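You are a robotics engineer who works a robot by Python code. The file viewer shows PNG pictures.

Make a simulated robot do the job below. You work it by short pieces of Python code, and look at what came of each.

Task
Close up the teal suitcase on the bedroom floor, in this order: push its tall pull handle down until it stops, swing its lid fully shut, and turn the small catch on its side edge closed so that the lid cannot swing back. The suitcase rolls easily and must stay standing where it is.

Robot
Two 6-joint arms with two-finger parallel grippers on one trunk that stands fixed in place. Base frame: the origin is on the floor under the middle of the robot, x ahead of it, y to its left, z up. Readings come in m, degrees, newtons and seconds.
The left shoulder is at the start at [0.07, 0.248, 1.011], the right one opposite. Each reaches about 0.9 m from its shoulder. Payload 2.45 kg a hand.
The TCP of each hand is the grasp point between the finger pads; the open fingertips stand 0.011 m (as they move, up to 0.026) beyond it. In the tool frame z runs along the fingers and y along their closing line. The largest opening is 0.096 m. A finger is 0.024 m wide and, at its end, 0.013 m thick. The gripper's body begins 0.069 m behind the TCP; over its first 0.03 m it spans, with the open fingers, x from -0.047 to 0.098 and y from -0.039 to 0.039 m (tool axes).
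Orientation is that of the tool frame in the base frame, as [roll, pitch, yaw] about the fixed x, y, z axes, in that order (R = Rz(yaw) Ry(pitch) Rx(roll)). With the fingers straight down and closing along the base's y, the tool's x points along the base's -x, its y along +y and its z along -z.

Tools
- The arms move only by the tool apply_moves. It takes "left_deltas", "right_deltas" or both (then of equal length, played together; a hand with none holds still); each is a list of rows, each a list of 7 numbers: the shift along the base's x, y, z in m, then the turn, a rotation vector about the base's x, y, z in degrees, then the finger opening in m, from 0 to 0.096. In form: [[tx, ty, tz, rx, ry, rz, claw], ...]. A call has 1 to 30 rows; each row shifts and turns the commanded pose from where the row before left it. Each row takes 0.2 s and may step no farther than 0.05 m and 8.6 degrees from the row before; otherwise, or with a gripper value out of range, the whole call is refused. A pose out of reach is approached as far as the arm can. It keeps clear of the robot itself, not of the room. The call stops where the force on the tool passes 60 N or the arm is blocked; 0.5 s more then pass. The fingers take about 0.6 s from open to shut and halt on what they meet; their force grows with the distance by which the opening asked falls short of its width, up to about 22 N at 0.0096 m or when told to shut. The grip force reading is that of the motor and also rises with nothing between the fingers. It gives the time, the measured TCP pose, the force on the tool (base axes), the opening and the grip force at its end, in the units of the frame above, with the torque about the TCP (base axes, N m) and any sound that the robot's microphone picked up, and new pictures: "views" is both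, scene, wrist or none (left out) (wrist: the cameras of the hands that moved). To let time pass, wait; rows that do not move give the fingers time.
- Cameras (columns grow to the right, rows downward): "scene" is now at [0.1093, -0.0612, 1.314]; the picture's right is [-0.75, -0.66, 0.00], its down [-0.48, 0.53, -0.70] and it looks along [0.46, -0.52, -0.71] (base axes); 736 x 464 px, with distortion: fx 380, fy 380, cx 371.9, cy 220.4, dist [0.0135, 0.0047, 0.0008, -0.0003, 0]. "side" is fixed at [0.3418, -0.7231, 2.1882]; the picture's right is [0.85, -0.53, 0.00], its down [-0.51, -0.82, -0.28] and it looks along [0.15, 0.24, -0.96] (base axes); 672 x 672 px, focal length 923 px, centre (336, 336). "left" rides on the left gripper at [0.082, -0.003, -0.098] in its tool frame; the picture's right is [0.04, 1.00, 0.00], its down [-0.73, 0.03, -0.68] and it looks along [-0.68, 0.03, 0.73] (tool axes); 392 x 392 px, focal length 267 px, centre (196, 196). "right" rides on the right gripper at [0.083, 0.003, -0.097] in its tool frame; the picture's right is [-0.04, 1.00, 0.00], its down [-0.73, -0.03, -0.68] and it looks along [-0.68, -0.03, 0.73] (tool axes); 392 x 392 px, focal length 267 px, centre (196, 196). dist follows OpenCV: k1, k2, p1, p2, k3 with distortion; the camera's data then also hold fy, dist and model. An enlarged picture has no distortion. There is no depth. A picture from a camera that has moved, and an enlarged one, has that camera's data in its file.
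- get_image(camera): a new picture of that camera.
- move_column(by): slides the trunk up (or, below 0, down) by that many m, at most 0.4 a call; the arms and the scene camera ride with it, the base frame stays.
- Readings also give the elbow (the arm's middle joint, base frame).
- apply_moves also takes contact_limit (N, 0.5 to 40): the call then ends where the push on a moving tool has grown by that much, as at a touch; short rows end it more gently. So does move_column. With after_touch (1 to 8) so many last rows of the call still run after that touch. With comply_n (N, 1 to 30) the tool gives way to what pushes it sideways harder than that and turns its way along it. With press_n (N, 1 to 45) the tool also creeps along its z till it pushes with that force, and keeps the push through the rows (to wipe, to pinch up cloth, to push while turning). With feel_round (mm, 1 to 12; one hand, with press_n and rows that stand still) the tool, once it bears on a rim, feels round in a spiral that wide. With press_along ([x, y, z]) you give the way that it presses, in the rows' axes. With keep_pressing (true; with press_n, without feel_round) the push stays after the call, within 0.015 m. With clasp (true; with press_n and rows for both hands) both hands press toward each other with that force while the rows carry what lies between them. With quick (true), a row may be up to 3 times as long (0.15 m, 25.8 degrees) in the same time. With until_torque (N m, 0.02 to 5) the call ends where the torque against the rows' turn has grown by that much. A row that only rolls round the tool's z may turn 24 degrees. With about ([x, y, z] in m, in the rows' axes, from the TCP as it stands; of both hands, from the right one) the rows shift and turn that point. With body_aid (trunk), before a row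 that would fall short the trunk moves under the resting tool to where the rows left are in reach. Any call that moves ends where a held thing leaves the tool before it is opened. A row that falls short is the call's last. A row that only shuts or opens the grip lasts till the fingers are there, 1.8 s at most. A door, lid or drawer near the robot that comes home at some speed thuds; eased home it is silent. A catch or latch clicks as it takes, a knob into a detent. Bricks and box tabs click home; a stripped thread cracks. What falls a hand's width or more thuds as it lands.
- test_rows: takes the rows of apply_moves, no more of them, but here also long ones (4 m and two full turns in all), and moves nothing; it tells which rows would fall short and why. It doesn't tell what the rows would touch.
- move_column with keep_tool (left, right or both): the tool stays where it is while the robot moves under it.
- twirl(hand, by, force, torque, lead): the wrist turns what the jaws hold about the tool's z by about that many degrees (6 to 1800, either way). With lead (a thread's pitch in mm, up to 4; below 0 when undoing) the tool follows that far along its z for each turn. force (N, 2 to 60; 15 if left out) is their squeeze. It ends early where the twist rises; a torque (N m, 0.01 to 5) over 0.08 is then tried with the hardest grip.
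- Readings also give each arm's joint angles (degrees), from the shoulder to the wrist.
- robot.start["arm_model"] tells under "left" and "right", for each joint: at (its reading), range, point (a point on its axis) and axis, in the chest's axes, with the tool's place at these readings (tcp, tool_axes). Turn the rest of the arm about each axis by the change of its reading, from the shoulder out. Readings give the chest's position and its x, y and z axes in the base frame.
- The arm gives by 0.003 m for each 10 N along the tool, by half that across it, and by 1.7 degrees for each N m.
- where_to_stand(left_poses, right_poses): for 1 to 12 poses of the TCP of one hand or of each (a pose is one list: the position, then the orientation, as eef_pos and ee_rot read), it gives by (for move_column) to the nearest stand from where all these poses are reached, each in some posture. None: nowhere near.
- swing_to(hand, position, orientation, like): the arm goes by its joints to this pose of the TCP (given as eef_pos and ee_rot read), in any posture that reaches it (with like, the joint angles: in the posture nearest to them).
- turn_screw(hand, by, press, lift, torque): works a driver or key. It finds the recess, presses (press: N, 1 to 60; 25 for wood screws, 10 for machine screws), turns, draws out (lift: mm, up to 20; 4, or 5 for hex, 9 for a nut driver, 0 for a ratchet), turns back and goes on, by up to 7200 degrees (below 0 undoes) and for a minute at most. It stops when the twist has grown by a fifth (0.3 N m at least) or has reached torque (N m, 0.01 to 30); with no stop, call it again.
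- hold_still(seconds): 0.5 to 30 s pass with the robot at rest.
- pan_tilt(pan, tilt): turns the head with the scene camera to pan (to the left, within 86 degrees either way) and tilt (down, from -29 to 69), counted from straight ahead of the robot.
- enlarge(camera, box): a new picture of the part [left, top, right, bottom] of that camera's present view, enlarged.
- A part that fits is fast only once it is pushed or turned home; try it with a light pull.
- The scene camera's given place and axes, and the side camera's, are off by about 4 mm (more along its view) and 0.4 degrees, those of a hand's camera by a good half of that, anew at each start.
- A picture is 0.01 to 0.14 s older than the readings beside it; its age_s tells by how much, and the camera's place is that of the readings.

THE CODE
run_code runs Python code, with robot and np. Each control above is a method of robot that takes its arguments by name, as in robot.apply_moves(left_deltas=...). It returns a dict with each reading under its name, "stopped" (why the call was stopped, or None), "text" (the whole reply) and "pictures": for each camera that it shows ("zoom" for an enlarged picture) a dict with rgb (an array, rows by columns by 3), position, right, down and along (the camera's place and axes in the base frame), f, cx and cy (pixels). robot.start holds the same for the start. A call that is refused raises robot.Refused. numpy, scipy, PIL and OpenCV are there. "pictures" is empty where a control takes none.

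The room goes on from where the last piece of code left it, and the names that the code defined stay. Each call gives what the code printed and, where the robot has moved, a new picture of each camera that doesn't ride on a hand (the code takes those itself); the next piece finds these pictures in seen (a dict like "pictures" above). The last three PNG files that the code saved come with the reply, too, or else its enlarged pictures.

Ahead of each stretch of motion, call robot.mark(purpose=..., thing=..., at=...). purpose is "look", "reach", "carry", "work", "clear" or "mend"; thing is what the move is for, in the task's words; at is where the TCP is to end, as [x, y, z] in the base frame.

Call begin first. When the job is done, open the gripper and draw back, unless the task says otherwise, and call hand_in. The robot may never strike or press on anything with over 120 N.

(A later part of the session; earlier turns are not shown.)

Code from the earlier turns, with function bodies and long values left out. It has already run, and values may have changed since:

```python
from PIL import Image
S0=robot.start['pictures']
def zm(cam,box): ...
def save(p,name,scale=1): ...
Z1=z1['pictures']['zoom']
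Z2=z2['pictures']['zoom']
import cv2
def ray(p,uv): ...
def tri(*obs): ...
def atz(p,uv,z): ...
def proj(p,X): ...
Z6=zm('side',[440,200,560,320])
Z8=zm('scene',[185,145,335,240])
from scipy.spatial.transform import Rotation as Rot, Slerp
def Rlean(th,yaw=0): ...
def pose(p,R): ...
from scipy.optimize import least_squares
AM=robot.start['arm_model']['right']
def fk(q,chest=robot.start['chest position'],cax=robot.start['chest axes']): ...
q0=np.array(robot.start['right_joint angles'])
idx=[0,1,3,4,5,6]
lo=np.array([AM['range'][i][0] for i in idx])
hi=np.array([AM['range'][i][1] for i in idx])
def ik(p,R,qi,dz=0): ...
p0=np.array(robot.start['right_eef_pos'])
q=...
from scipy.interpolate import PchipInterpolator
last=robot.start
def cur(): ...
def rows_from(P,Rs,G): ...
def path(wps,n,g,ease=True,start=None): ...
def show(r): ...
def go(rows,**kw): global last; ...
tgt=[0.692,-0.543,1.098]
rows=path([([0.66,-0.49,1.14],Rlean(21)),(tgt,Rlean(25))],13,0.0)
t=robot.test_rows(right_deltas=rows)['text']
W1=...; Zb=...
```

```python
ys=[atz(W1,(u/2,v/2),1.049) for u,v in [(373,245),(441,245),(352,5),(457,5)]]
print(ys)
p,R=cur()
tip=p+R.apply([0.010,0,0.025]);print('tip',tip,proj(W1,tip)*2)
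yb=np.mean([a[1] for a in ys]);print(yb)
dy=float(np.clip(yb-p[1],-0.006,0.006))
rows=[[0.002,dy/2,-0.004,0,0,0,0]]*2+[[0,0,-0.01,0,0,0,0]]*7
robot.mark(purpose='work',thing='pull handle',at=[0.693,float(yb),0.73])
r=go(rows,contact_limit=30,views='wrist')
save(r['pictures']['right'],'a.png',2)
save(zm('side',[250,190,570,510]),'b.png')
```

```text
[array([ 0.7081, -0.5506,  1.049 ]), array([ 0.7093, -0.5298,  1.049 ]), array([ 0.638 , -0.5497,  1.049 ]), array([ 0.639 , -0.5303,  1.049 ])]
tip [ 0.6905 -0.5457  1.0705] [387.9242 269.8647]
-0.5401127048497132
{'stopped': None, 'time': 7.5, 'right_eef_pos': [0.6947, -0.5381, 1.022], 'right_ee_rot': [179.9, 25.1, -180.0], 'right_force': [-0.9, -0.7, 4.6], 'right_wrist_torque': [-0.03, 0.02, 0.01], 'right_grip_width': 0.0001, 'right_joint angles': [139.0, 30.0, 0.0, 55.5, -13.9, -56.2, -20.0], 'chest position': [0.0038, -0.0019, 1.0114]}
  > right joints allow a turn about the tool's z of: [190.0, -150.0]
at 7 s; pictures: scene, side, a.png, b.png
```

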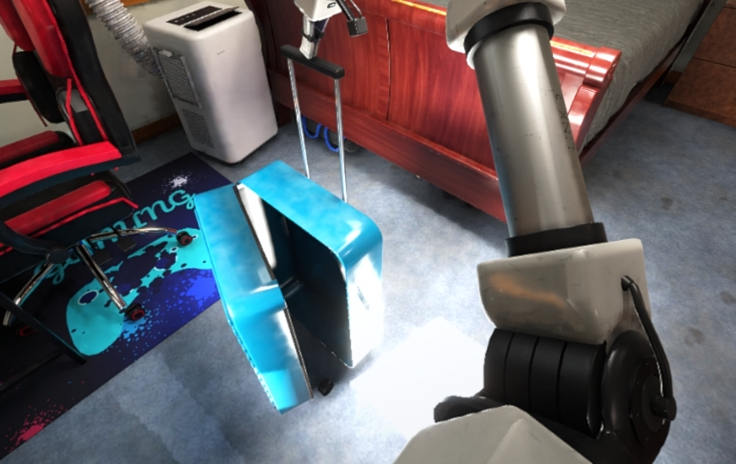

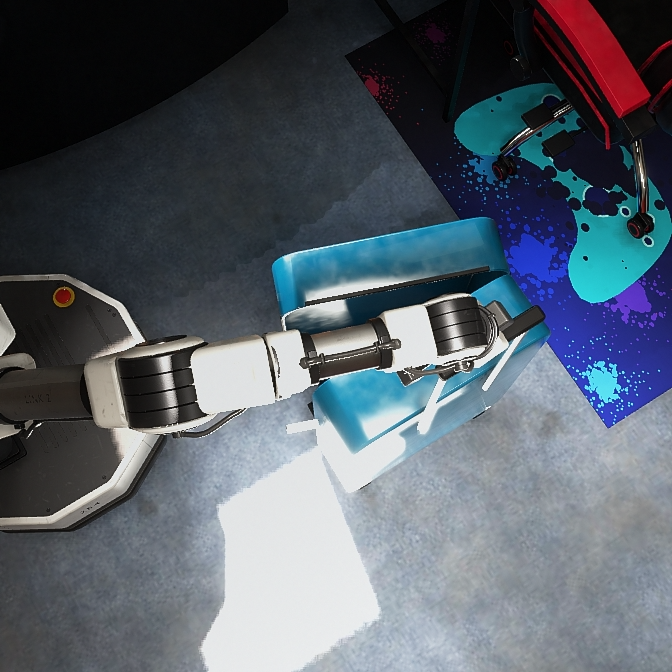

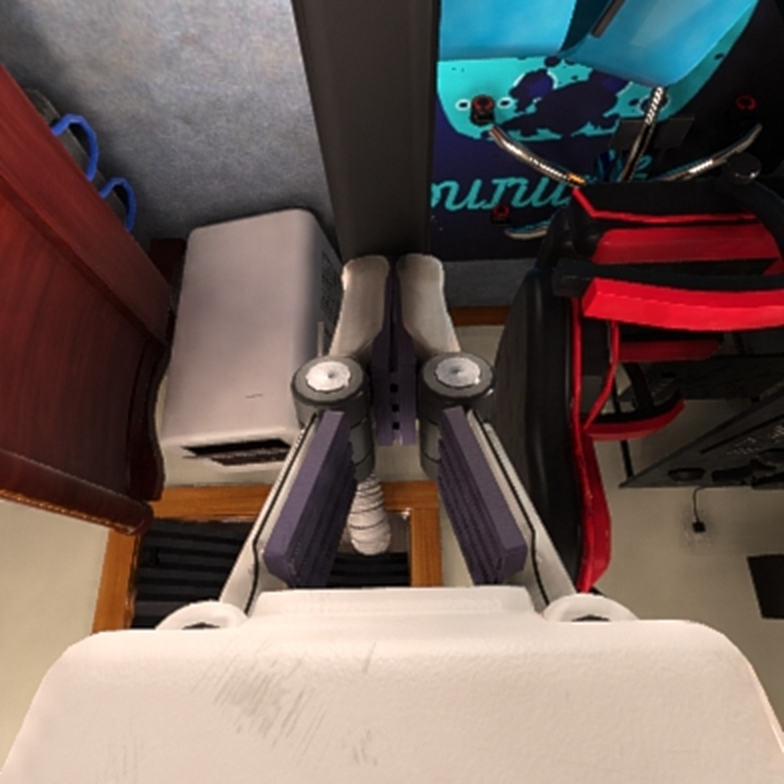

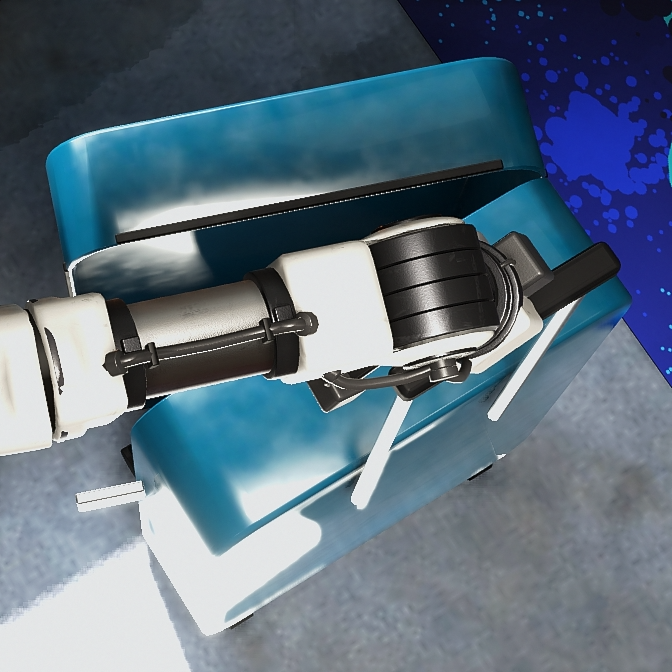

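```python
rows=[[0,-0.0001,-0.02,0,0,0,0]]*17
r=go(rows,contact_limit=8,views='wrist')
W2=r['pictures']['right'];save(W2,'a.png',2)
save(zm('side',[250,190,570,510]),'b.png')
save(zm('scene',[240,110,420,260]),'c.png')
```

```text
{'stopped': "stopped in row 17 (right hand): the force on the tool changed by as much as was asked; the commanded pose now lies on the row's line, as far along as the tool got", 'time': 21.1, 'right_eef_pos': [0.6922, -0.5406, 0.7081], 'right_ee_rot': [179.8, 25.3, -180.0], 'right_force': [0.2, 0.6, 3.1], 'right_wrist_torque': [0.02, 0.01, -0.01], 'right_grip_width': 0.0001, 'right_joint angles': [110.9, 32.6, 0.0, 63.9, 6.5, -22.4, -38.6], 'chest position': [0.0039, -0.0018, 1.0113]}
  > right joints allow a turn about the tool's z of: [210.0, -130.0]
  > stopped in row 17 (right hand): the force on the tool changed by as much as was asked; the commanded pose now lies on the row's line, as far along as the tool got
at 21 s; pictures: scene, side, a.png, b.png, c.png
```

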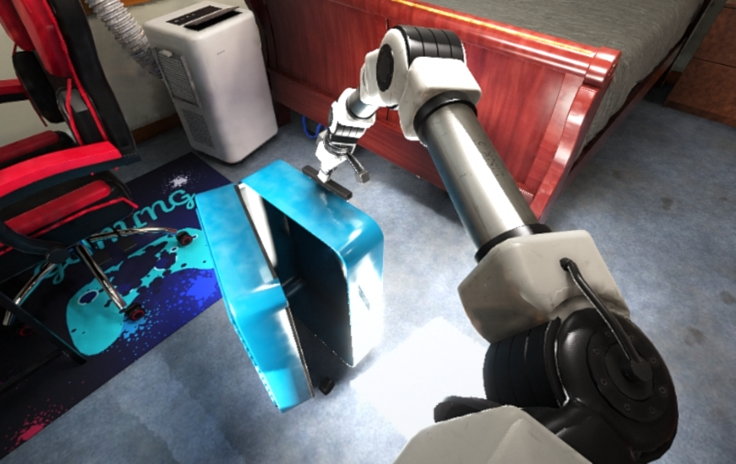

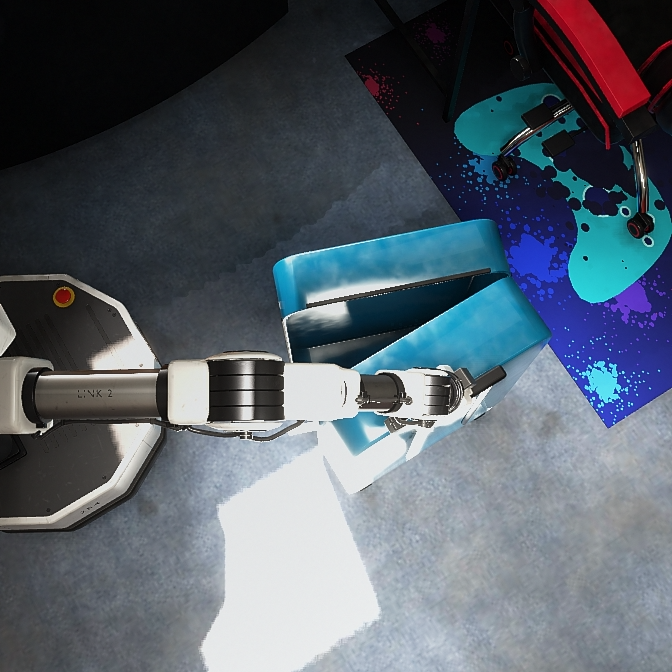

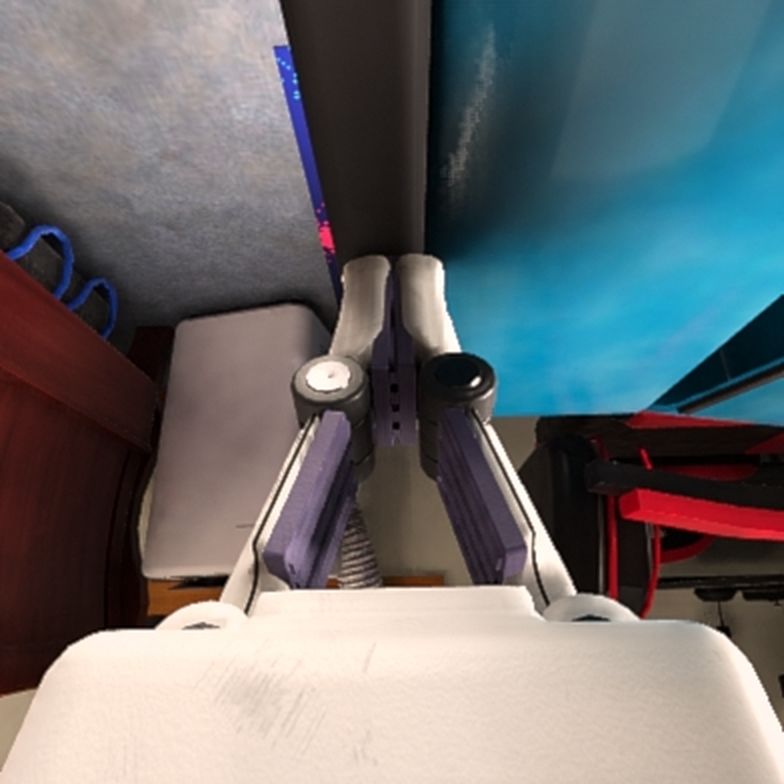

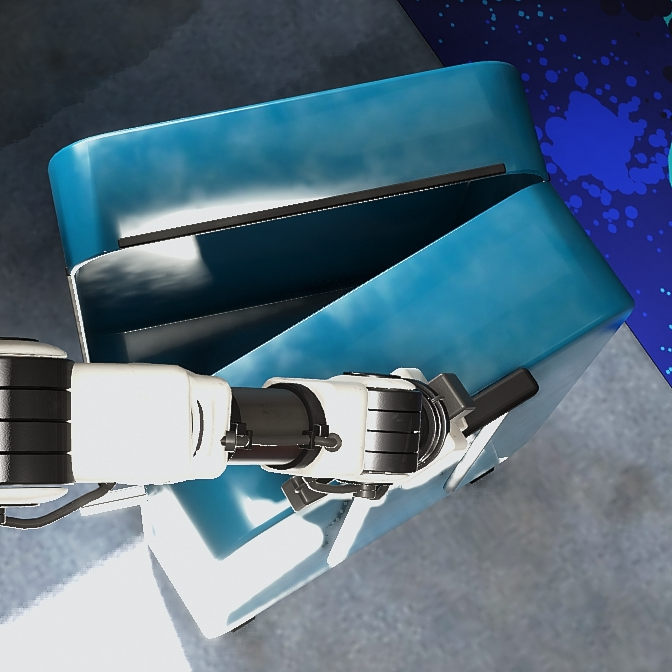

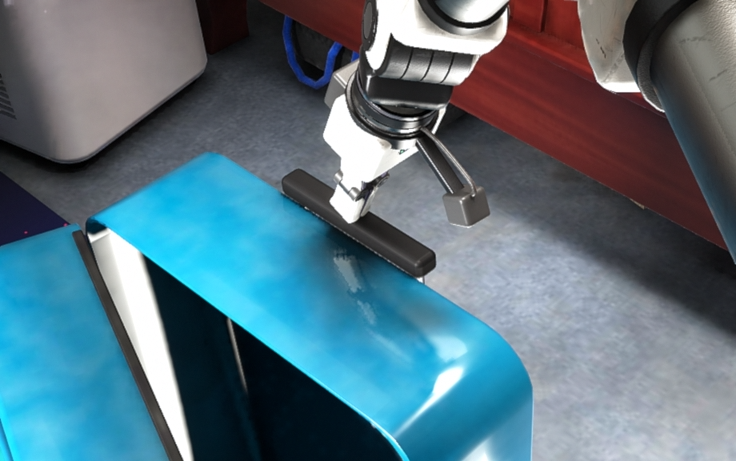

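```python
Z9=zm('side',[250,190,570,510]);Z10=zm('scene',[240,110,420,260]);Z11=zm('scene',[190,250,350,420])
print('bar far end',tri((Z9,(523,368)),(Z10,(283,178))),tri((Z9,(537,385)),(Z10,(300,169))))
save(Z11,'a.png')
def Rt(lean,roll=0,yaw=0):
    # roll>0: fingers point toward -y
    return Rot.from_euler('z',yaw,degrees=True)*Rot.from_euler('x',-roll,degrees=True)*Rlean(lean)
print(Rt(0,15).apply([0,0,1]))
H=np.array([0.903,-0.405])
def lidpt(a,u,n,z):
    a=np.radians(a)
    return np.r_[H+u*np.array([-np.cos(a),np.sin(a)])+n*np.array([np.sin(a),np.cos(a)]),z]
qc=np.array(last['right_joint angles'])
for lean,roll in [(0,0),(0,12),(-5,12),(5,12),(10,15),(35,10),(45,10)]:
    print(lean,roll);q=np.array([110,-15,0,80,0,-20+lean,15.])
    for a in (23,15,8,0):
        q,e,pts=ik(lidpt(a,0.37,0.12,0.65),Rt(lean,roll,-min(a,20)),q);print('  ',a,np.round(q),round(e,3))
```

```text
bar far end (array([ 0.7763, -0.5373,  0.695 ]), [0.0023, 0.0023]) (array([ 0.7769, -0.5554,  0.6944]), [0.0036, 0.0036])
[ 0.     -0.2588 -0.9659]
0 0
   23 [110. -12.   0.  80.   8. -31.  24.] 0.0
   15 [113.  -8.   0.  90.   8. -24.  15.] 0.0
   8 [115.  -2.   0.  96.   3. -19.   7.] 0.0
   0 [116.   6.   0. 101. -10. -16.   4.] 0.0
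0 12
   23 [108. -16.   0.  72.  -7. -42.  41.] 0.0
   15 [112. -13.   0.  85. -11. -32.  37.] 0.0
   8 [114.  -8.   0.  94. -20. -25.  34.] 0.0
   0 [116.  -1.   0. 101. -38. -19.  37.] 0.0
-5 12
   23 [106. -15.   0.  67.  -4. -49.  37.] 0.0
   15 [110. -12.   0.  81.  -7. -39.  32.] 0.0
   8 [113.  -8.   0.  89. -14. -32.  28.] 0.0
   0 [114.  -1.   0.  96. -27. -26.  27.] 0.0
5 12
   23 [109. -18.   0.  77. -12. -35.  46.] 0.0
   15 [113. -14.   0.  89. -18. -25.  44.] 0.0
   8 [115.  -9.   0.  98. -31. -18.  45.] 0.0
   0 [116.  -1.   0. 104. -59. -13.  59.] 0.0
10 15
   23 [110. -20.   0.  79. -21. -33.  56.] 0.0
   15 [113. -17.   0.  92. -31. -23.  58.] 0.0
   8 [115. -12.   0. 101. -54. -15.  70.] 0.0
   0 [116.  -3.   0. 108. -94. -14.  95.] 0.0
35 10
   23 [113. -23.   0.  97.  65.  17. -28.] 0.116
   15 [113. -22.   0. 108.  45.  27. -12.] 0.0
   8 [113. -13.   0. 116.  26.  36.  -7.] 0.0
   0 [113.   2.   0. 121.  11.  44. -15.] 0.0
45 10
   23 [111. -23.   0. 102.  39.  30.  -3.] 0.189
   15 [111. -23.   0. 111.  39.  41.  -4.] 0.01
   8 [110. -13.   0. 118.  23.  52.  -3.] 0.0
   0 [109.   3.   0. 124.   7.  61. -13.] 0.0
at 21 s; pictures: a.png
```

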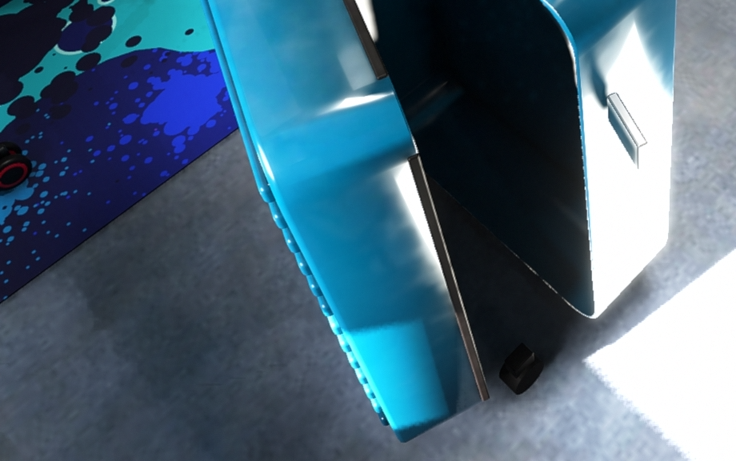

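```python
p,R=cur()
tip2=p+R.apply([0.010,0,0.025]);print(tip2,proj(Z10,tip2),' first',proj(Zb,tip))
print('strip far end, side+wrist',tri((Z1,(502,165)),(S0['right'],(152.5,143.5))))
print('scene+wrist',tri((Z8,(242,199)),(S0['right'],(152.5,143.5))))
print('side+scene',tri((Z8,(242,199)),(Z6,(277,381))))
Zc=zm('scene',[300,160,360,198]);print(proj(Zc,tip2));save(Zc,'a.png')
im=Image.fromarray(S0['right']['rgb'][0:180,30:260]).resize((920,720),Image.LANCZOS);im.save('b.png')
# floor features
print('mat corner',tri((S0['side'],(609,428)),(S0['scene'],(190,152))))
print('mat corner2',atz(S0['side'],(345,55),0.003),atz(S0['right'],((1473-784)/2,217/2),0.003),atz(S0['left'],(471/2,220/2),0.003))
print('chair wheel',tri((S0['side'],(640,226)),(S0['scene'],(135,312))),tri((S0['side'],(640,226)),(S0['right'],((1157-784)/2,348/2))))
```

```text
[ 0.6938 -0.5405  0.6812] [350.9926 229.5037]  first [317.8622  95.6626]
strip far end, side+wrist (array([ 0.872 , -0.3778,  0.6498]), [0.0056, 0.0056])
scene+wrist (array([ 0.8301, -0.3685,  0.7087]), [0.0012, 0.0012])
side+scene (array([ 0.8661, -0.383 ,  0.68  ]), [0.0024, 0.0024])
[302.2444 300.3728]
mat corner (array([ 0.9615, -0.5453,  0.6809]), [0.1906, 0.1906])
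mat corner2 [1.1197 0.4866 0.003 ] [1.0953 0.4778 0.003 ] [1.0998 0.4819 0.003 ]
chair wheel (array([ 1.9506, -0.1122, -0.76  ]), [0.0951, 0.0951]) (array([ 1.497 , -0.3388, -0.0123]), [0.0082, 0.0082])
at 21 s; pictures: a.png, b.png
```

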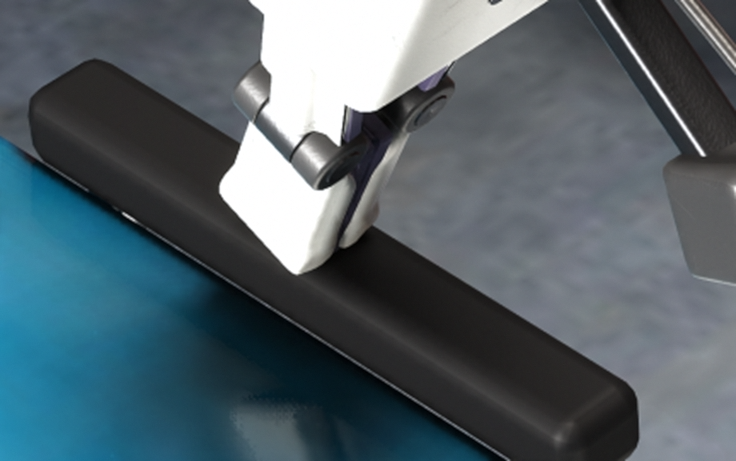

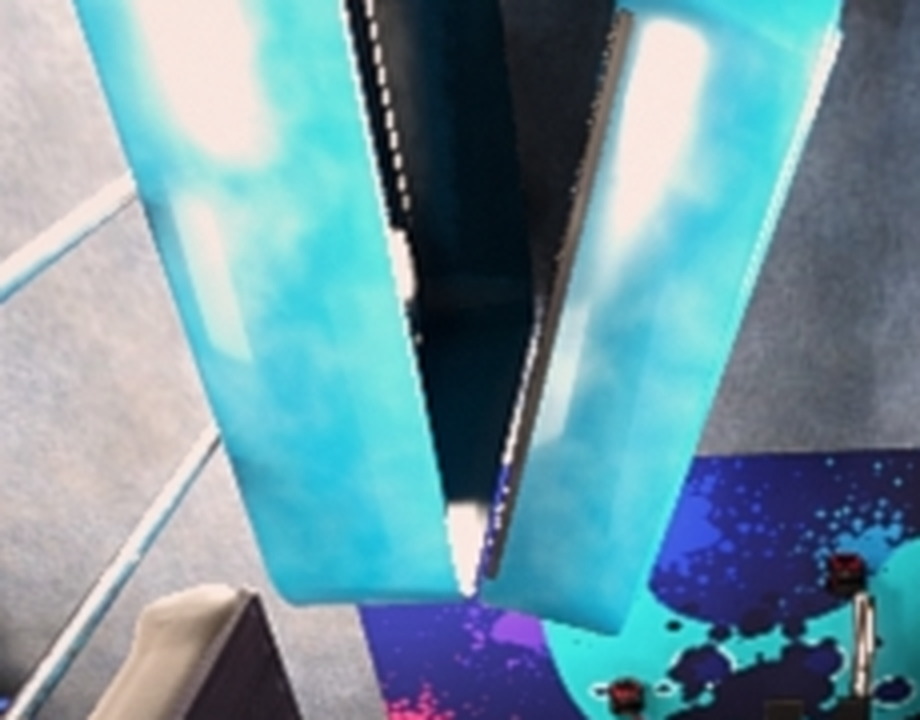

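```python
print(tri((Z1,(118,240)),(Z2,(313,230)),(S0['right'],(186.3,3))))
RL=lambda a: Rt(-3,10,-a)
pre=lidpt(20,0.37,0.142,0.652)
wps=[([0.688,-0.525,0.745],Rt(23,0,0)),([0.645,-0.33,0.765],Rt(8,5,-8)),([0.612,-0.165,0.73],Rt(-1,9,-17)),(pre+[0.001,0.002,0.035],RL(20)),(pre,RL(20))]
rows=path(wps,19,0.0)
def check(rows):
    p,R=cur();q=np.array(last['right_joint angles'])
    for r_ in rows:
        p=p+r_[:3];R=Rot.from_rotvec(r_[3:6],degrees=True)*R
        q,e,_=ik(p,R,q);print(p,np.round(q),round(e,3),round(np.linalg.norm(r_[:3]),3),round(np.linalg.norm(r_[3:6]),1))
check(rows)
t=robot.test_rows(right_deltas=rows)['text'];print(t)
if 'every row' in t:
    robot.mark(purpose='reach',thing='suitcase lid',at=[float(x) for x in pre])
    r=go(rows,views='wrist')
    W3=r['pictures']['right'];save(W3,'a.png',2)
    Z12=zm('side',[250,190,570,510]);save(Z12,'b.png')
    Z13=zm('scene',[160,130,460,430]);save(Z13,'c.png')
```

```text
(array([ 0.5569, -0.2689,  0.6794]), [0.0053, 0.0025, 0.0055])
[ 0.6914 -0.5377  0.7188] [112.  32.   0.  64.   4. -24. -36.] 0.0 0.011 0.5
[ 0.6899 -0.5321  0.7352] [115.  32.   0.  65.  -1. -25. -32.] 0.0 0.017 0.9
[ 0.6874 -0.5228  0.7459] [116.  31.   0.  67.  -5. -26. -27.] 0.0 0.014 1.2
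[ 0.6836 -0.5071  0.7507] [118.  30.   0.  70. -10. -26. -20.] 0.0 0.017 2.2
[ 0.6783 -0.4839  0.7552] [120.  27.   0.  73. -15. -27. -12.] 0.0 0.024 2.5
[ 0.6715 -0.4534  0.7591] [121.  24.   0.  76. -19. -27.  -3.] 0.0 0.031 2.8
[ 0.6636 -0.4174  0.7621] [122.  20.   0.  80. -21. -28.   4.] 0.0 0.037 3.0
[ 0.6552 -0.3785  0.7641] [123.  15.   0.  82. -21. -30.  10.] 0.0 0.04 3.1
[ 0.6472 -0.3405  0.765 ] [123.   9.   0.  84. -19. -32.  14.] 0.0 0.039 3.2
[ 0.6398 -0.3043  0.7641] [123.   4.   0.  85. -15. -34.  18.] 0.0 0.037 3.0
[ 0.6326 -0.266   0.7601] [123.  -1.   0.  84. -11. -36.  21.] 0.0 0.039 2.9
[ 0.6257 -0.2291  0.7534] [122.  -6.   0.  84.  -7. -38.  24.] 0.0 0.038 2.8
[ 0.6195 -0.1972  0.7446] [121. -10.   0.  82.  -4. -41.  26.] 0.0 0.034 2.7
[ 0.6141 -0.1729  0.7346] [119. -13.   0.  80.  -2. -43.  29.] 0.0 0.027 2.5
[ 0.6094 -0.1558  0.7205] [117. -15.   0.  78.  -0. -45.  32.] 0.0 0.023 2.3
[ 0.6056 -0.1443  0.6964] [114. -16.   0.  75.  -0. -45.  34.] 0.0 0.027 2.0
[ 0.6044 -0.1431  0.6769] [111. -16.   0.  74.  -1. -45.  36.] 0.0 0.02 0.8
[ 0.604  -0.1438  0.6619] [109. -16.   0.  73.  -2. -44.  36.] 0.0 0.015 0.0
[ 0.6039 -0.145   0.652 ] [108. -16.   0.  72.  -3. -43.  37.] 0.0 0.01 0.0
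every row is in reach
{'stopped': None, 'time': 26.0, 'right_eef_pos': [0.6058, -0.1443, 0.6512], 'right_ee_rot': [-169.9, -3.5, 159.3], 'right_force': [-0.9, -0.5, -0.4], 'right_wrist_torque': [-0.01, 0.02, 0.0], 'right_grip_width': 0.0001, 'right_joint angles': [107.9, -15.4, 0.0, 72.2, -2.5, -43.6, 36.6], 'chest position': [0.0041, 0.0, 1.0101]}
  > right joints allow a turn about the tool's z of: [130.0, -210.0]
at 26 s; pictures: scene, side, a.png, b.png, c.png
```

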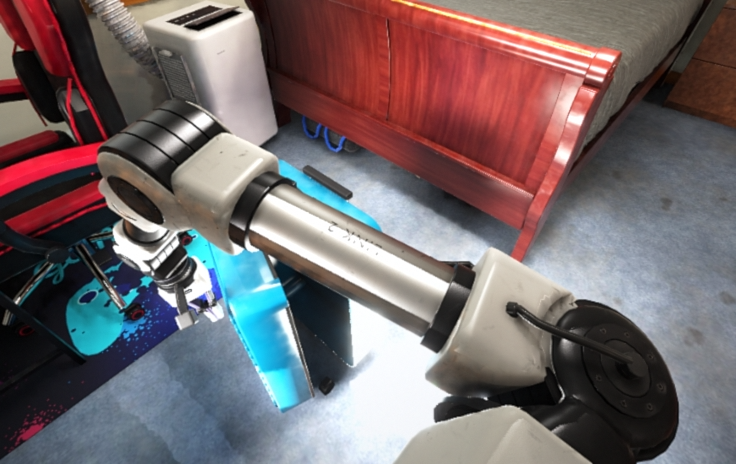

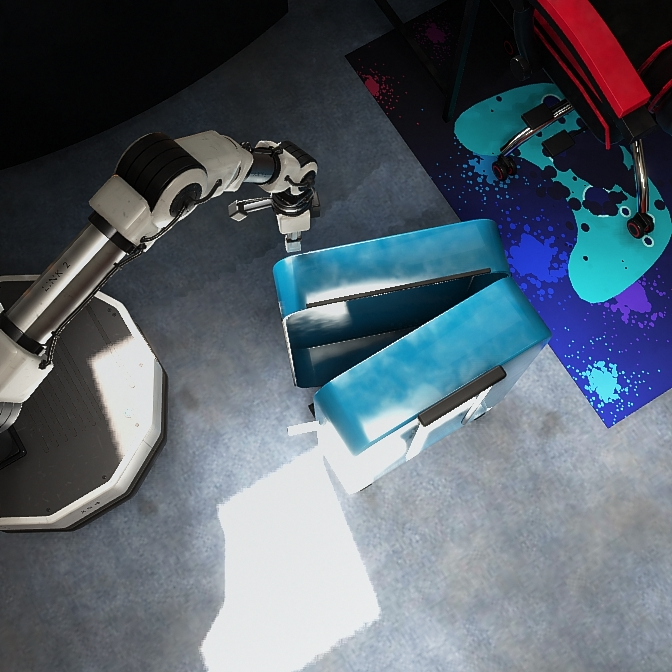

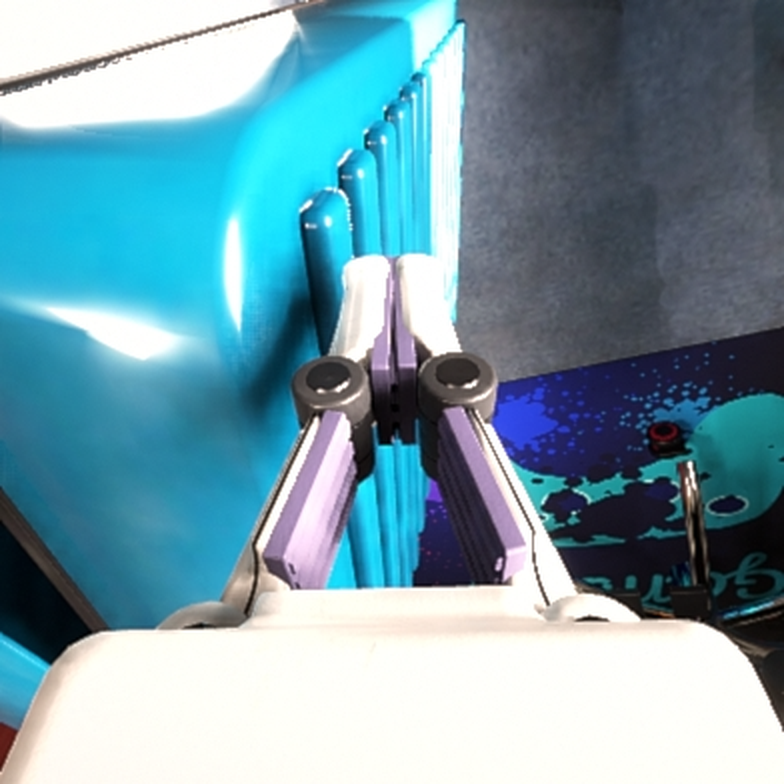

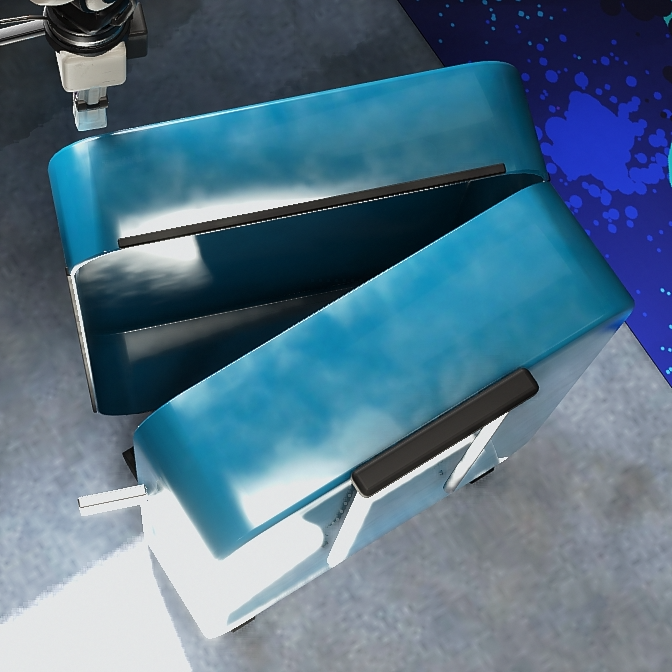

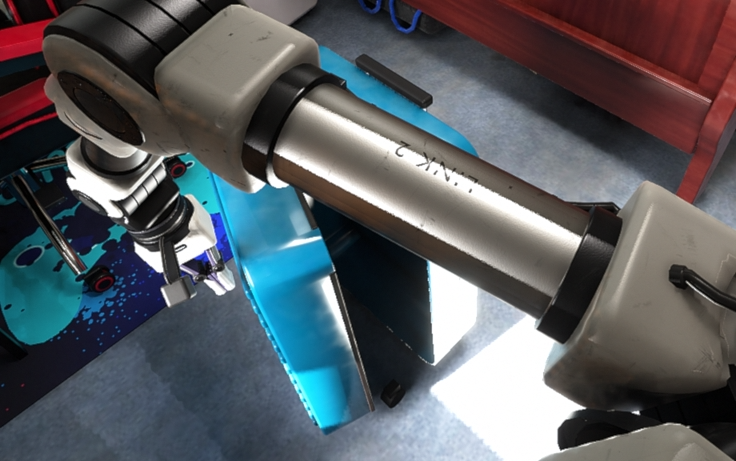

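```python
P=[lidpt(20,0.37,n,0.652) for n in np.linspace(0.142,0.12,6)];Rs=[RL(20)]*6
for a in np.linspace(20,16,9)[1:]:
    P.append(lidpt(a,0.37,0.12,0.652));Rs.append(RL(a))
rows=rows_from(P,Rs,[0]*len(P))
robot.mark(purpose='work',thing='suitcase lid',at=[float(x) for x in lidpt(0,0.37,0.12,0.652)])
r=go(rows,contact_limit=6,views='wrist')
W4=r['pictures']['right'];save(W4,'a.png',2)
Z14=zm('side',[250,190,570,510]);save(Z14,'b.png')
def blend(a,b,name):
    A=cv2.cvtColor(a['rgb'],cv2.COLOR_RGB2GRAY);B=cv2.cvtColor(b['rgb'],cv2.COLOR_RGB2GRAY)
    Image.fromarray(np.dstack([A,B,B])).save(name)
blend(Z12,Z14,'c.png')
def track(a,b,uv,h=16,s=45):
    u,v=uv
    T=a['rgb'][v-h:v+h,u-h:u+h];x0=max(u-h-s,0);y0=max(v-h-s,0)
    I=b['rgb'][y0:v+h+s,x0:u+h+s]
    m=cv2.matchTemplate(I,T,cv2.TM_CCOEFF_NORMED);_,mx,_,l=cv2.minMaxLoc(m)
    return (l[0]+x0+h-u,l[1]+y0+h-v,round(mx,2))
feats={'bar near':(360,485),'bar far':(528,380),'catch tip':(83,505),'strip near':(122,243),'strip far':(502,169),'corner':(222,556)}
print({k:track(Z12,Z14,v) for k,v in feats.items()})
```

```text
{'stopped': None, 'time': 29.0, 'right_eef_pos': [0.5824, -0.1868, 0.6503], 'right_ee_rot': [-169.7, -3.4, 163.4], 'right_force': [0.8, -0.1, 0.3], 'right_wrist_torque': [0.03, 0.0, -0.01], 'right_grip_width': 0.0001, 'right_joint angles': [111.0, -11.9, 0.0, 82.1, -5.6, -36.1, 32.0], 'chest position': [0.004, -0.0001, 1.0101]}
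  > right joints allow a turn about the tool's z of: [140.0, -200.0]
{'bar near': (0, 0, 1.0), 'bar far': (0, 0, 1.0), 'catch tip': (0, 0, 1.0), 'strip near': (7, 35, 0.87), 'strip far': (1, 5, 0.94), 'corner': (0, 0, 1.0)}
at 29 s; pictures: scene, side, a.png, b.png, c.png
```

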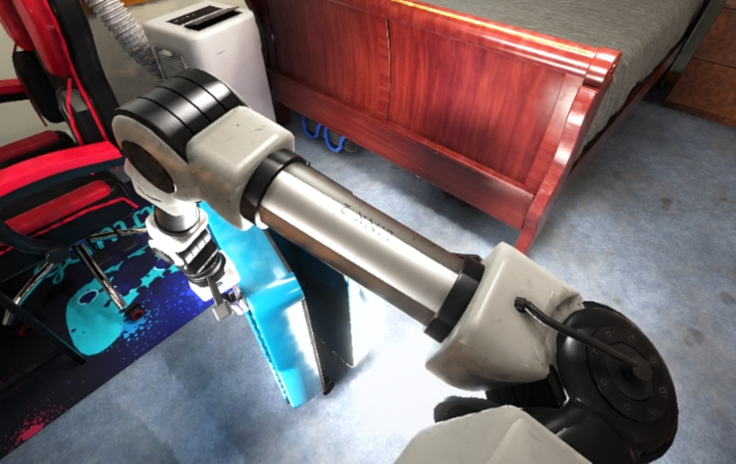

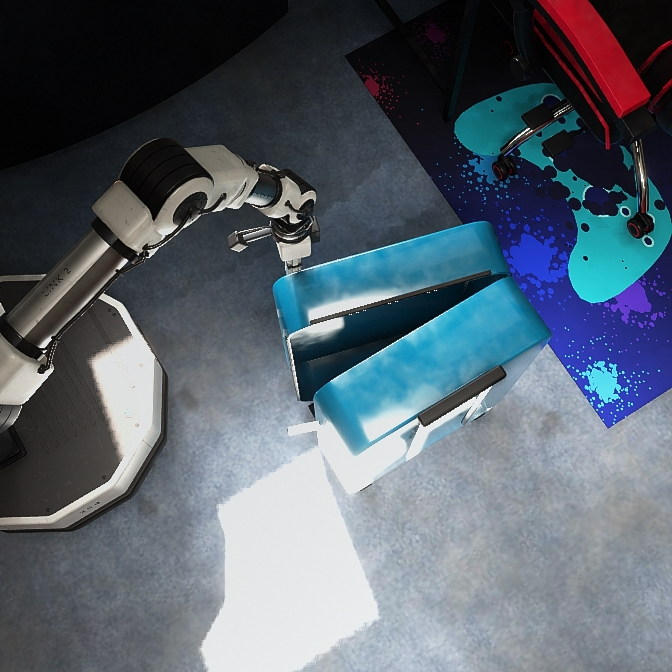

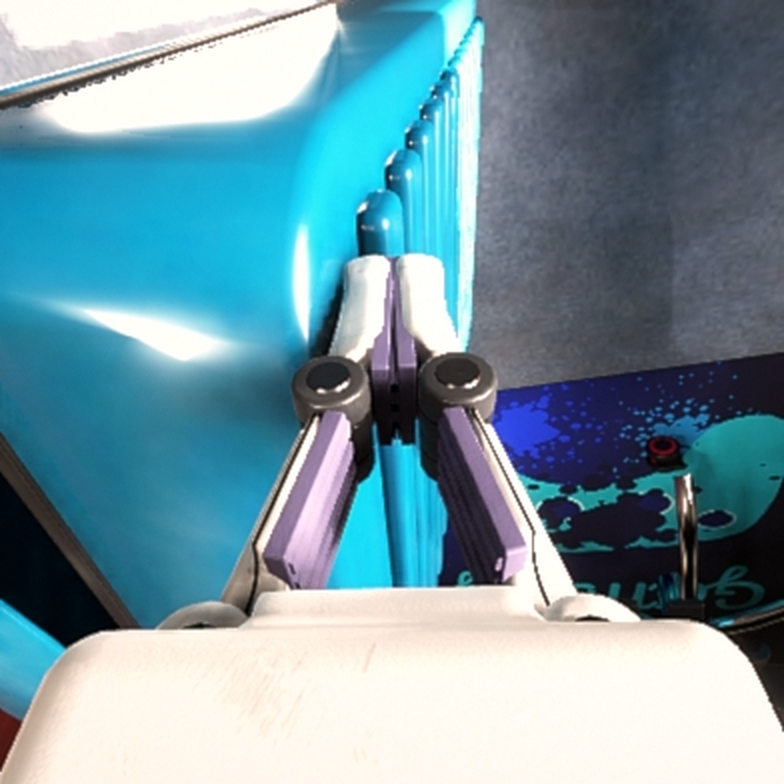

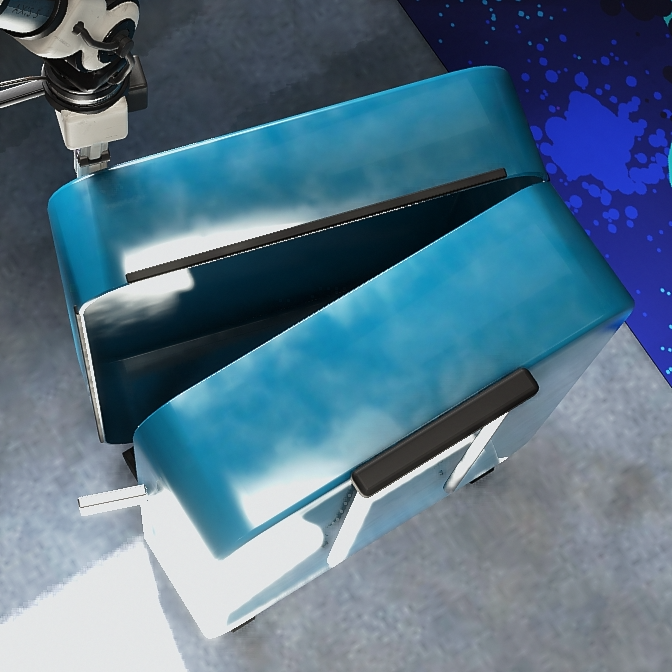

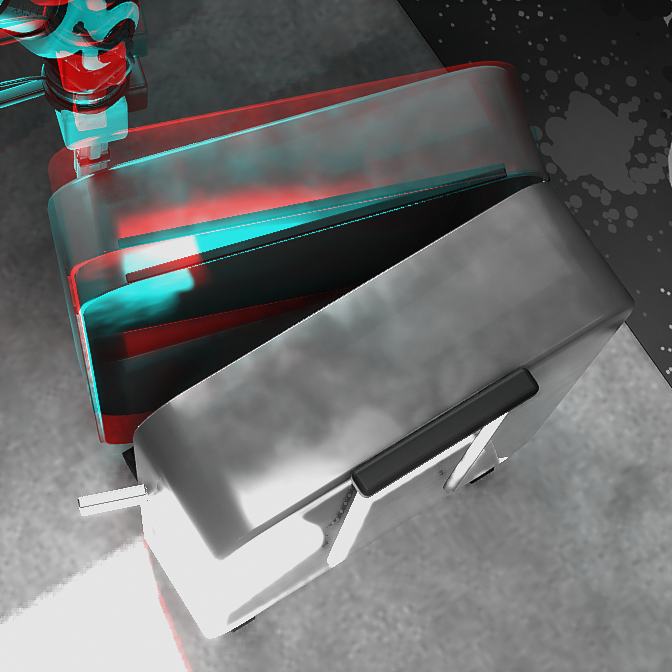

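```python
def ang(p,a,b,z=0.674):
    A=atz(p,a,z);B=atz(p,b,z);d=A-B;return np.degrees(np.arctan2(d[1],-d[0]))
al=ang(Z14,(129,278),(503,174));ab=ang(Z1,(170,396),(510,191));print(al,ab,ang(Z12,(122,243),(502,169)))
rem=al-ab
aend=16-rem-0.1
steps=np.r_[np.ones(21),0.8,0.7,0.6,0.5,0.4,0.3,0.25,0.2];A=16+(aend-16)*np.r_[0,np.cumsum(steps)]/steps.sum()
rows=rows_from([lidpt(a,0.37,0.12,0.652) for a in A],[RL(a) for a in A],[0]*len(A))
print(aend,robot.test_rows(right_deltas=rows)['text'])
r=go(rows,contact_limit=4,views='wrist')
W5=r['pictures']['right'];save(W5,'a.png',2)
Z15=zm('side',[250,190,570,510]);save(Z15,'b.png')
Z16=zm('side',[270,360,390,480]);save(Z16,'c.png')
print({k:track(Z12,Z15,v) for k,v in feats.items()})
```

```text
15.5084527208902 -0.054896881527919494 20.17126516975111
0.33665039758188053 every row is in reach
{'stopped': None, 'time': 35.1, 'right_eef_pos': [0.5352, -0.2811, 0.6508], 'right_ee_rot': [-169.9, -3.1, 179.0], 'right_force': [1.3, 3.1, -0.1], 'right_wrist_torque': [0.09, -0.02, 0.07], 'right_grip_width': 0.0001, 'right_joint angles': [115.4, -0.5, 0.0, 98.4, -26.7, -22.2, 26.4], 'chest position': [0.0041, -0.0001, 1.01]}
  > right joints allow a turn about the tool's z of: [140.0, -200.0]
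{'bar near': (0, 0, 1.0), 'bar far': (0, 0, 1.0), 'catch tip': (0, 0, 0.98), 'strip near': (-38, -33, 0.49), 'strip far': (-45, 6, 0.47), 'corner': (0, 0, 1.0)}
at 35 s; pictures: scene, side, a.png, b.png, c.png
```

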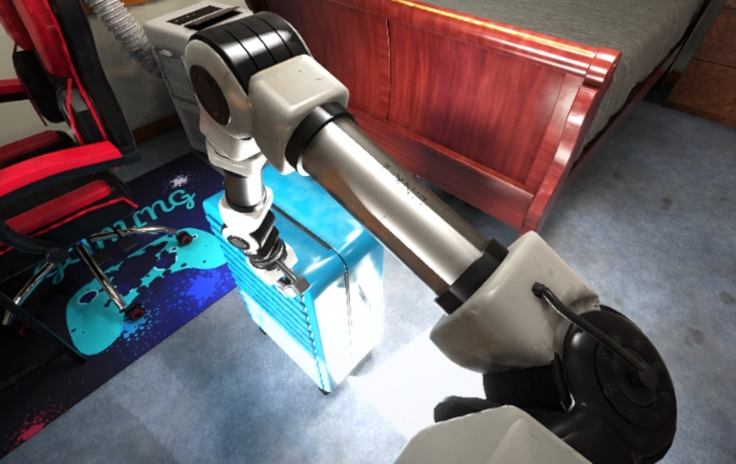

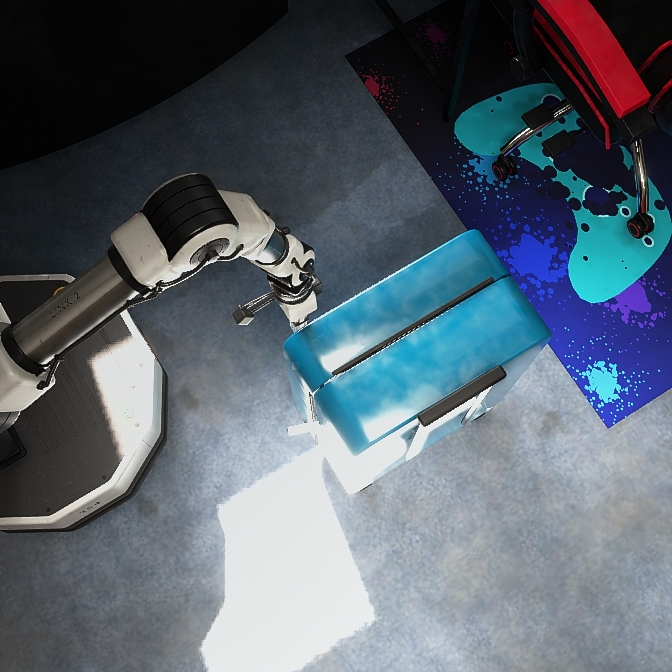

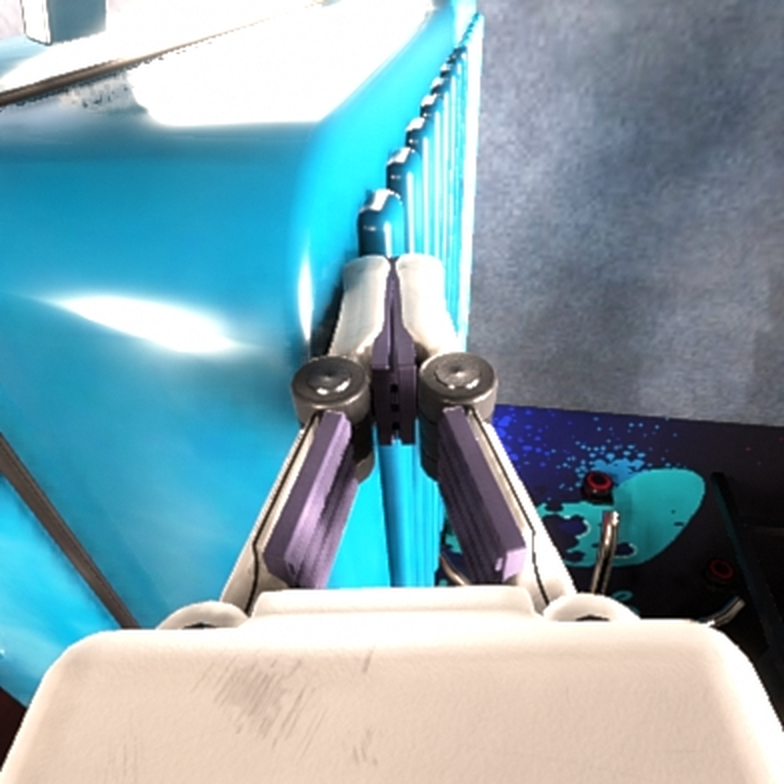

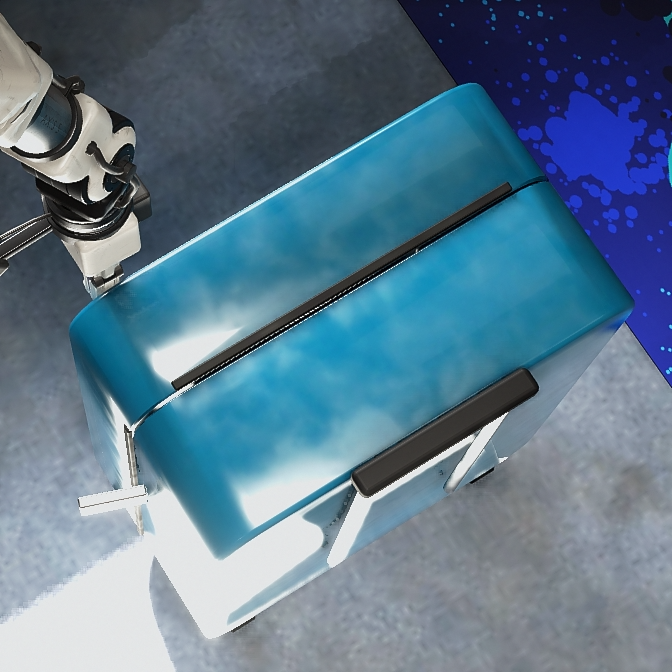

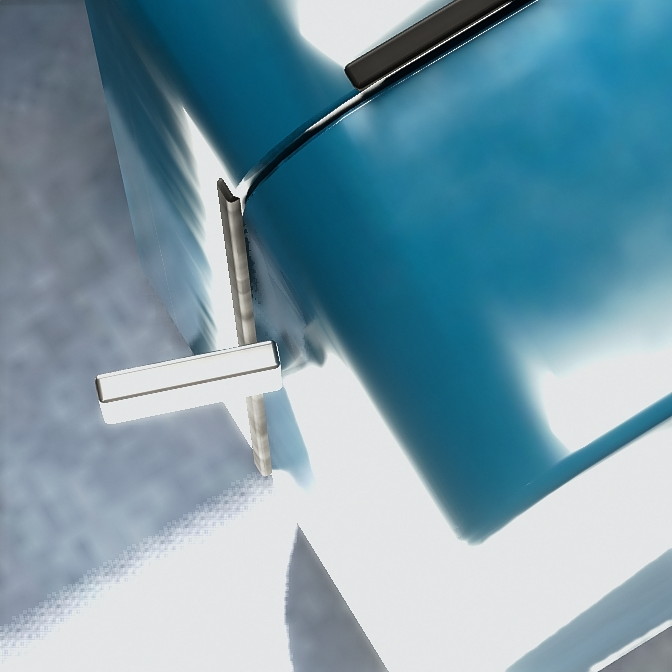

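```python
Ga=zm('side',[310,350,370,410]);Gb=zm('side',[460,255,520,315])
Image.fromarray(np.hstack([Ga['rgb'],Gb['rgb']])).save('a.png')
Z17=zm('scene',[300,235,410,305]);
Z17=zm('scene',[295,245,415,321]);save(Z17,'b.png')
Wz=zm('right',[0,0,100,100]);save(Wz,'c.png')
print(ang(Z15,(175,385),(509,187)))
```

```text
0.3480057555821302
at 35 s; pictures: a.png, b.png, c.png
```

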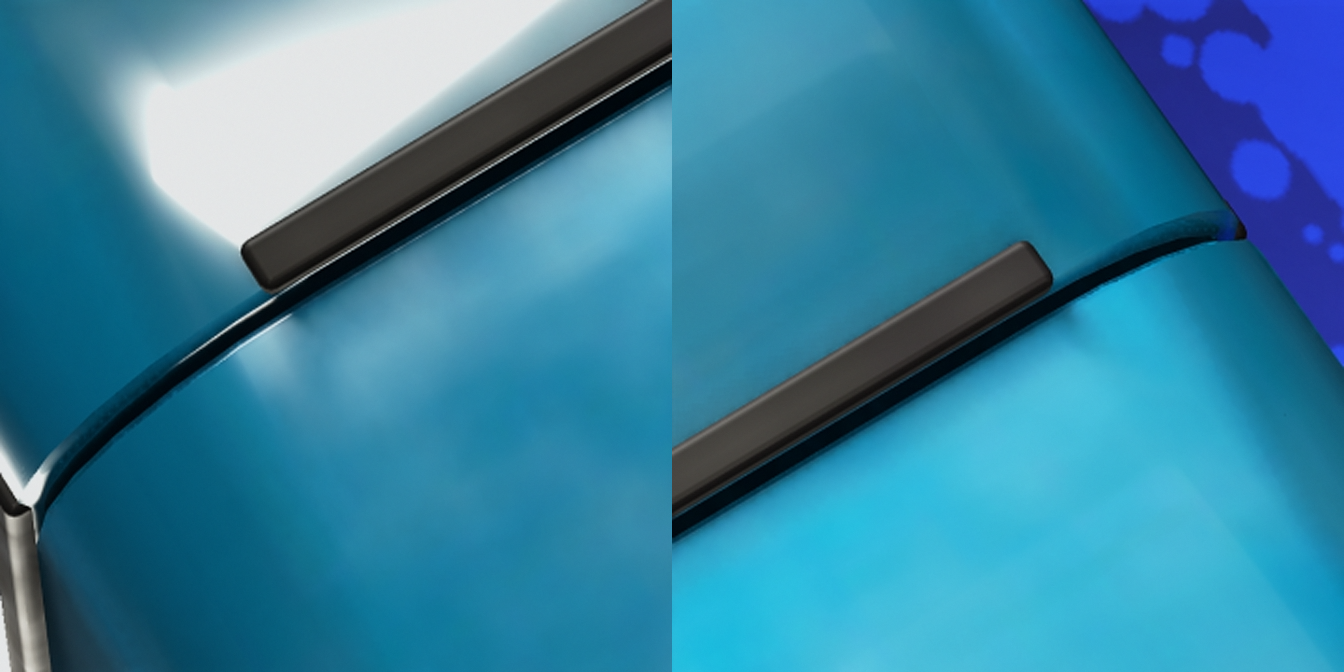

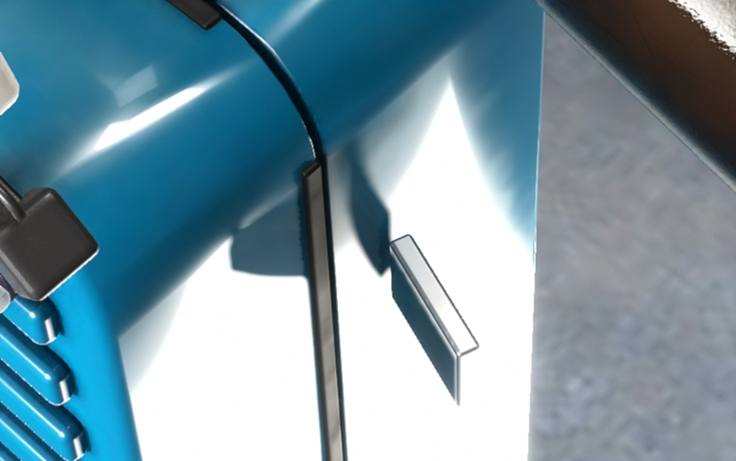

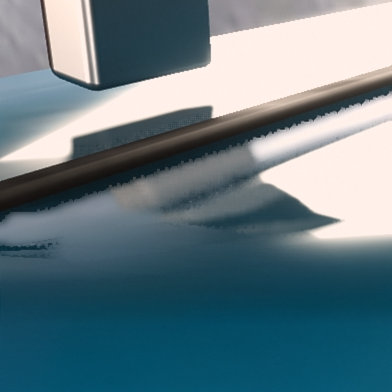

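```python
print('base lid side',tri((Z16,(275,342)),(Z17,(391,243)),(Wz,(97,87))),tri((Z16,(275,342)),(Wz,(97,87))),tri((Z17,(391,243)),(Wz,(97,87))))
print('base far side',tri((Z16,(279,366)),(Z17,(409,235)),(Wz,(52,70))))
print('base bottom',tri((Z17,(392,296)),(Wz,(210,63))))
print('tip',tri((Z16,(96,378)),(Z17,(458,356))),tri((Z16,(101,402)),(Z17,(479,346))))
p,R=cur()
robot.mark(purpose='reach',thing='catch on the side edge',at=[0.41,-0.452,0.55])
rows=[[-0.0005,0.002,0,0,0,0,0],[-0.002,0.004,0,0,-0.5,0,0],[-0.005,0.004,0,0,-1,0,0],[-0.008,0.002,0,0,-1.5,0,0]]
r=go(rows,views='wrist')
W6=r['pictures']['right'];save(W6,'b.png',2)
Ga2=zm('side',[310,350,370,410]);Gb2=zm('side',[460,255,520,315])
Image.fromarray(np.hstack([Ga2['rgb'],Gb2['rgb']])).save('a.png')
Wz2=zm('right',[0,0,100,100]);save(Wz2,'c.png')
print(track(Ga,Ga2,(255,265),h=20,s=120))
```

```text
base lid side (array([ 0.4839, -0.433 ,  0.5434]), [0.0031, 0.0068, 0.0067]) (array([ 0.4838, -0.4304,  0.5377]), [0.0032, 0.0032]) (array([ 0.4844, -0.4378,  0.5369]), [0.0064, 0.0064])
base far side (array([ 0.4808, -0.4405,  0.544 ]), [0.0031, 0.0066, 0.0065])
base bottom (array([ 0.4834, -0.435 ,  0.5032]), [0.0064, 0.0064])
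tip (array([ 0.4291, -0.4139,  0.5536]), [0.002, 0.002]) (array([ 0.426 , -0.4218,  0.5547]), [0.0024, 0.0024])
{'stopped': None, 'time': 36.4, 'right_eef_pos': [0.5195, -0.2695, 0.6507], 'right_ee_rot': [-170.0, -0.5, 178.9], 'right_force': [0.1, -0.7, 0.0], 'right_wrist_torque': [-0.02, -0.01, 0.03], 'right_grip_width': 0.0001, 'right_joint angles': [116.8, -2.5, 0.0, 103.8, -33.1, -16.3, 35.4], 'chest position': [0.0042, -0.0001, 1.0105]}
  > right joints allow a turn about the tool's z of: [130.0, -210.0]
(0, 0, 1.0)
at 36 s; pictures: scene, side, b.png, a.png, c.png
```

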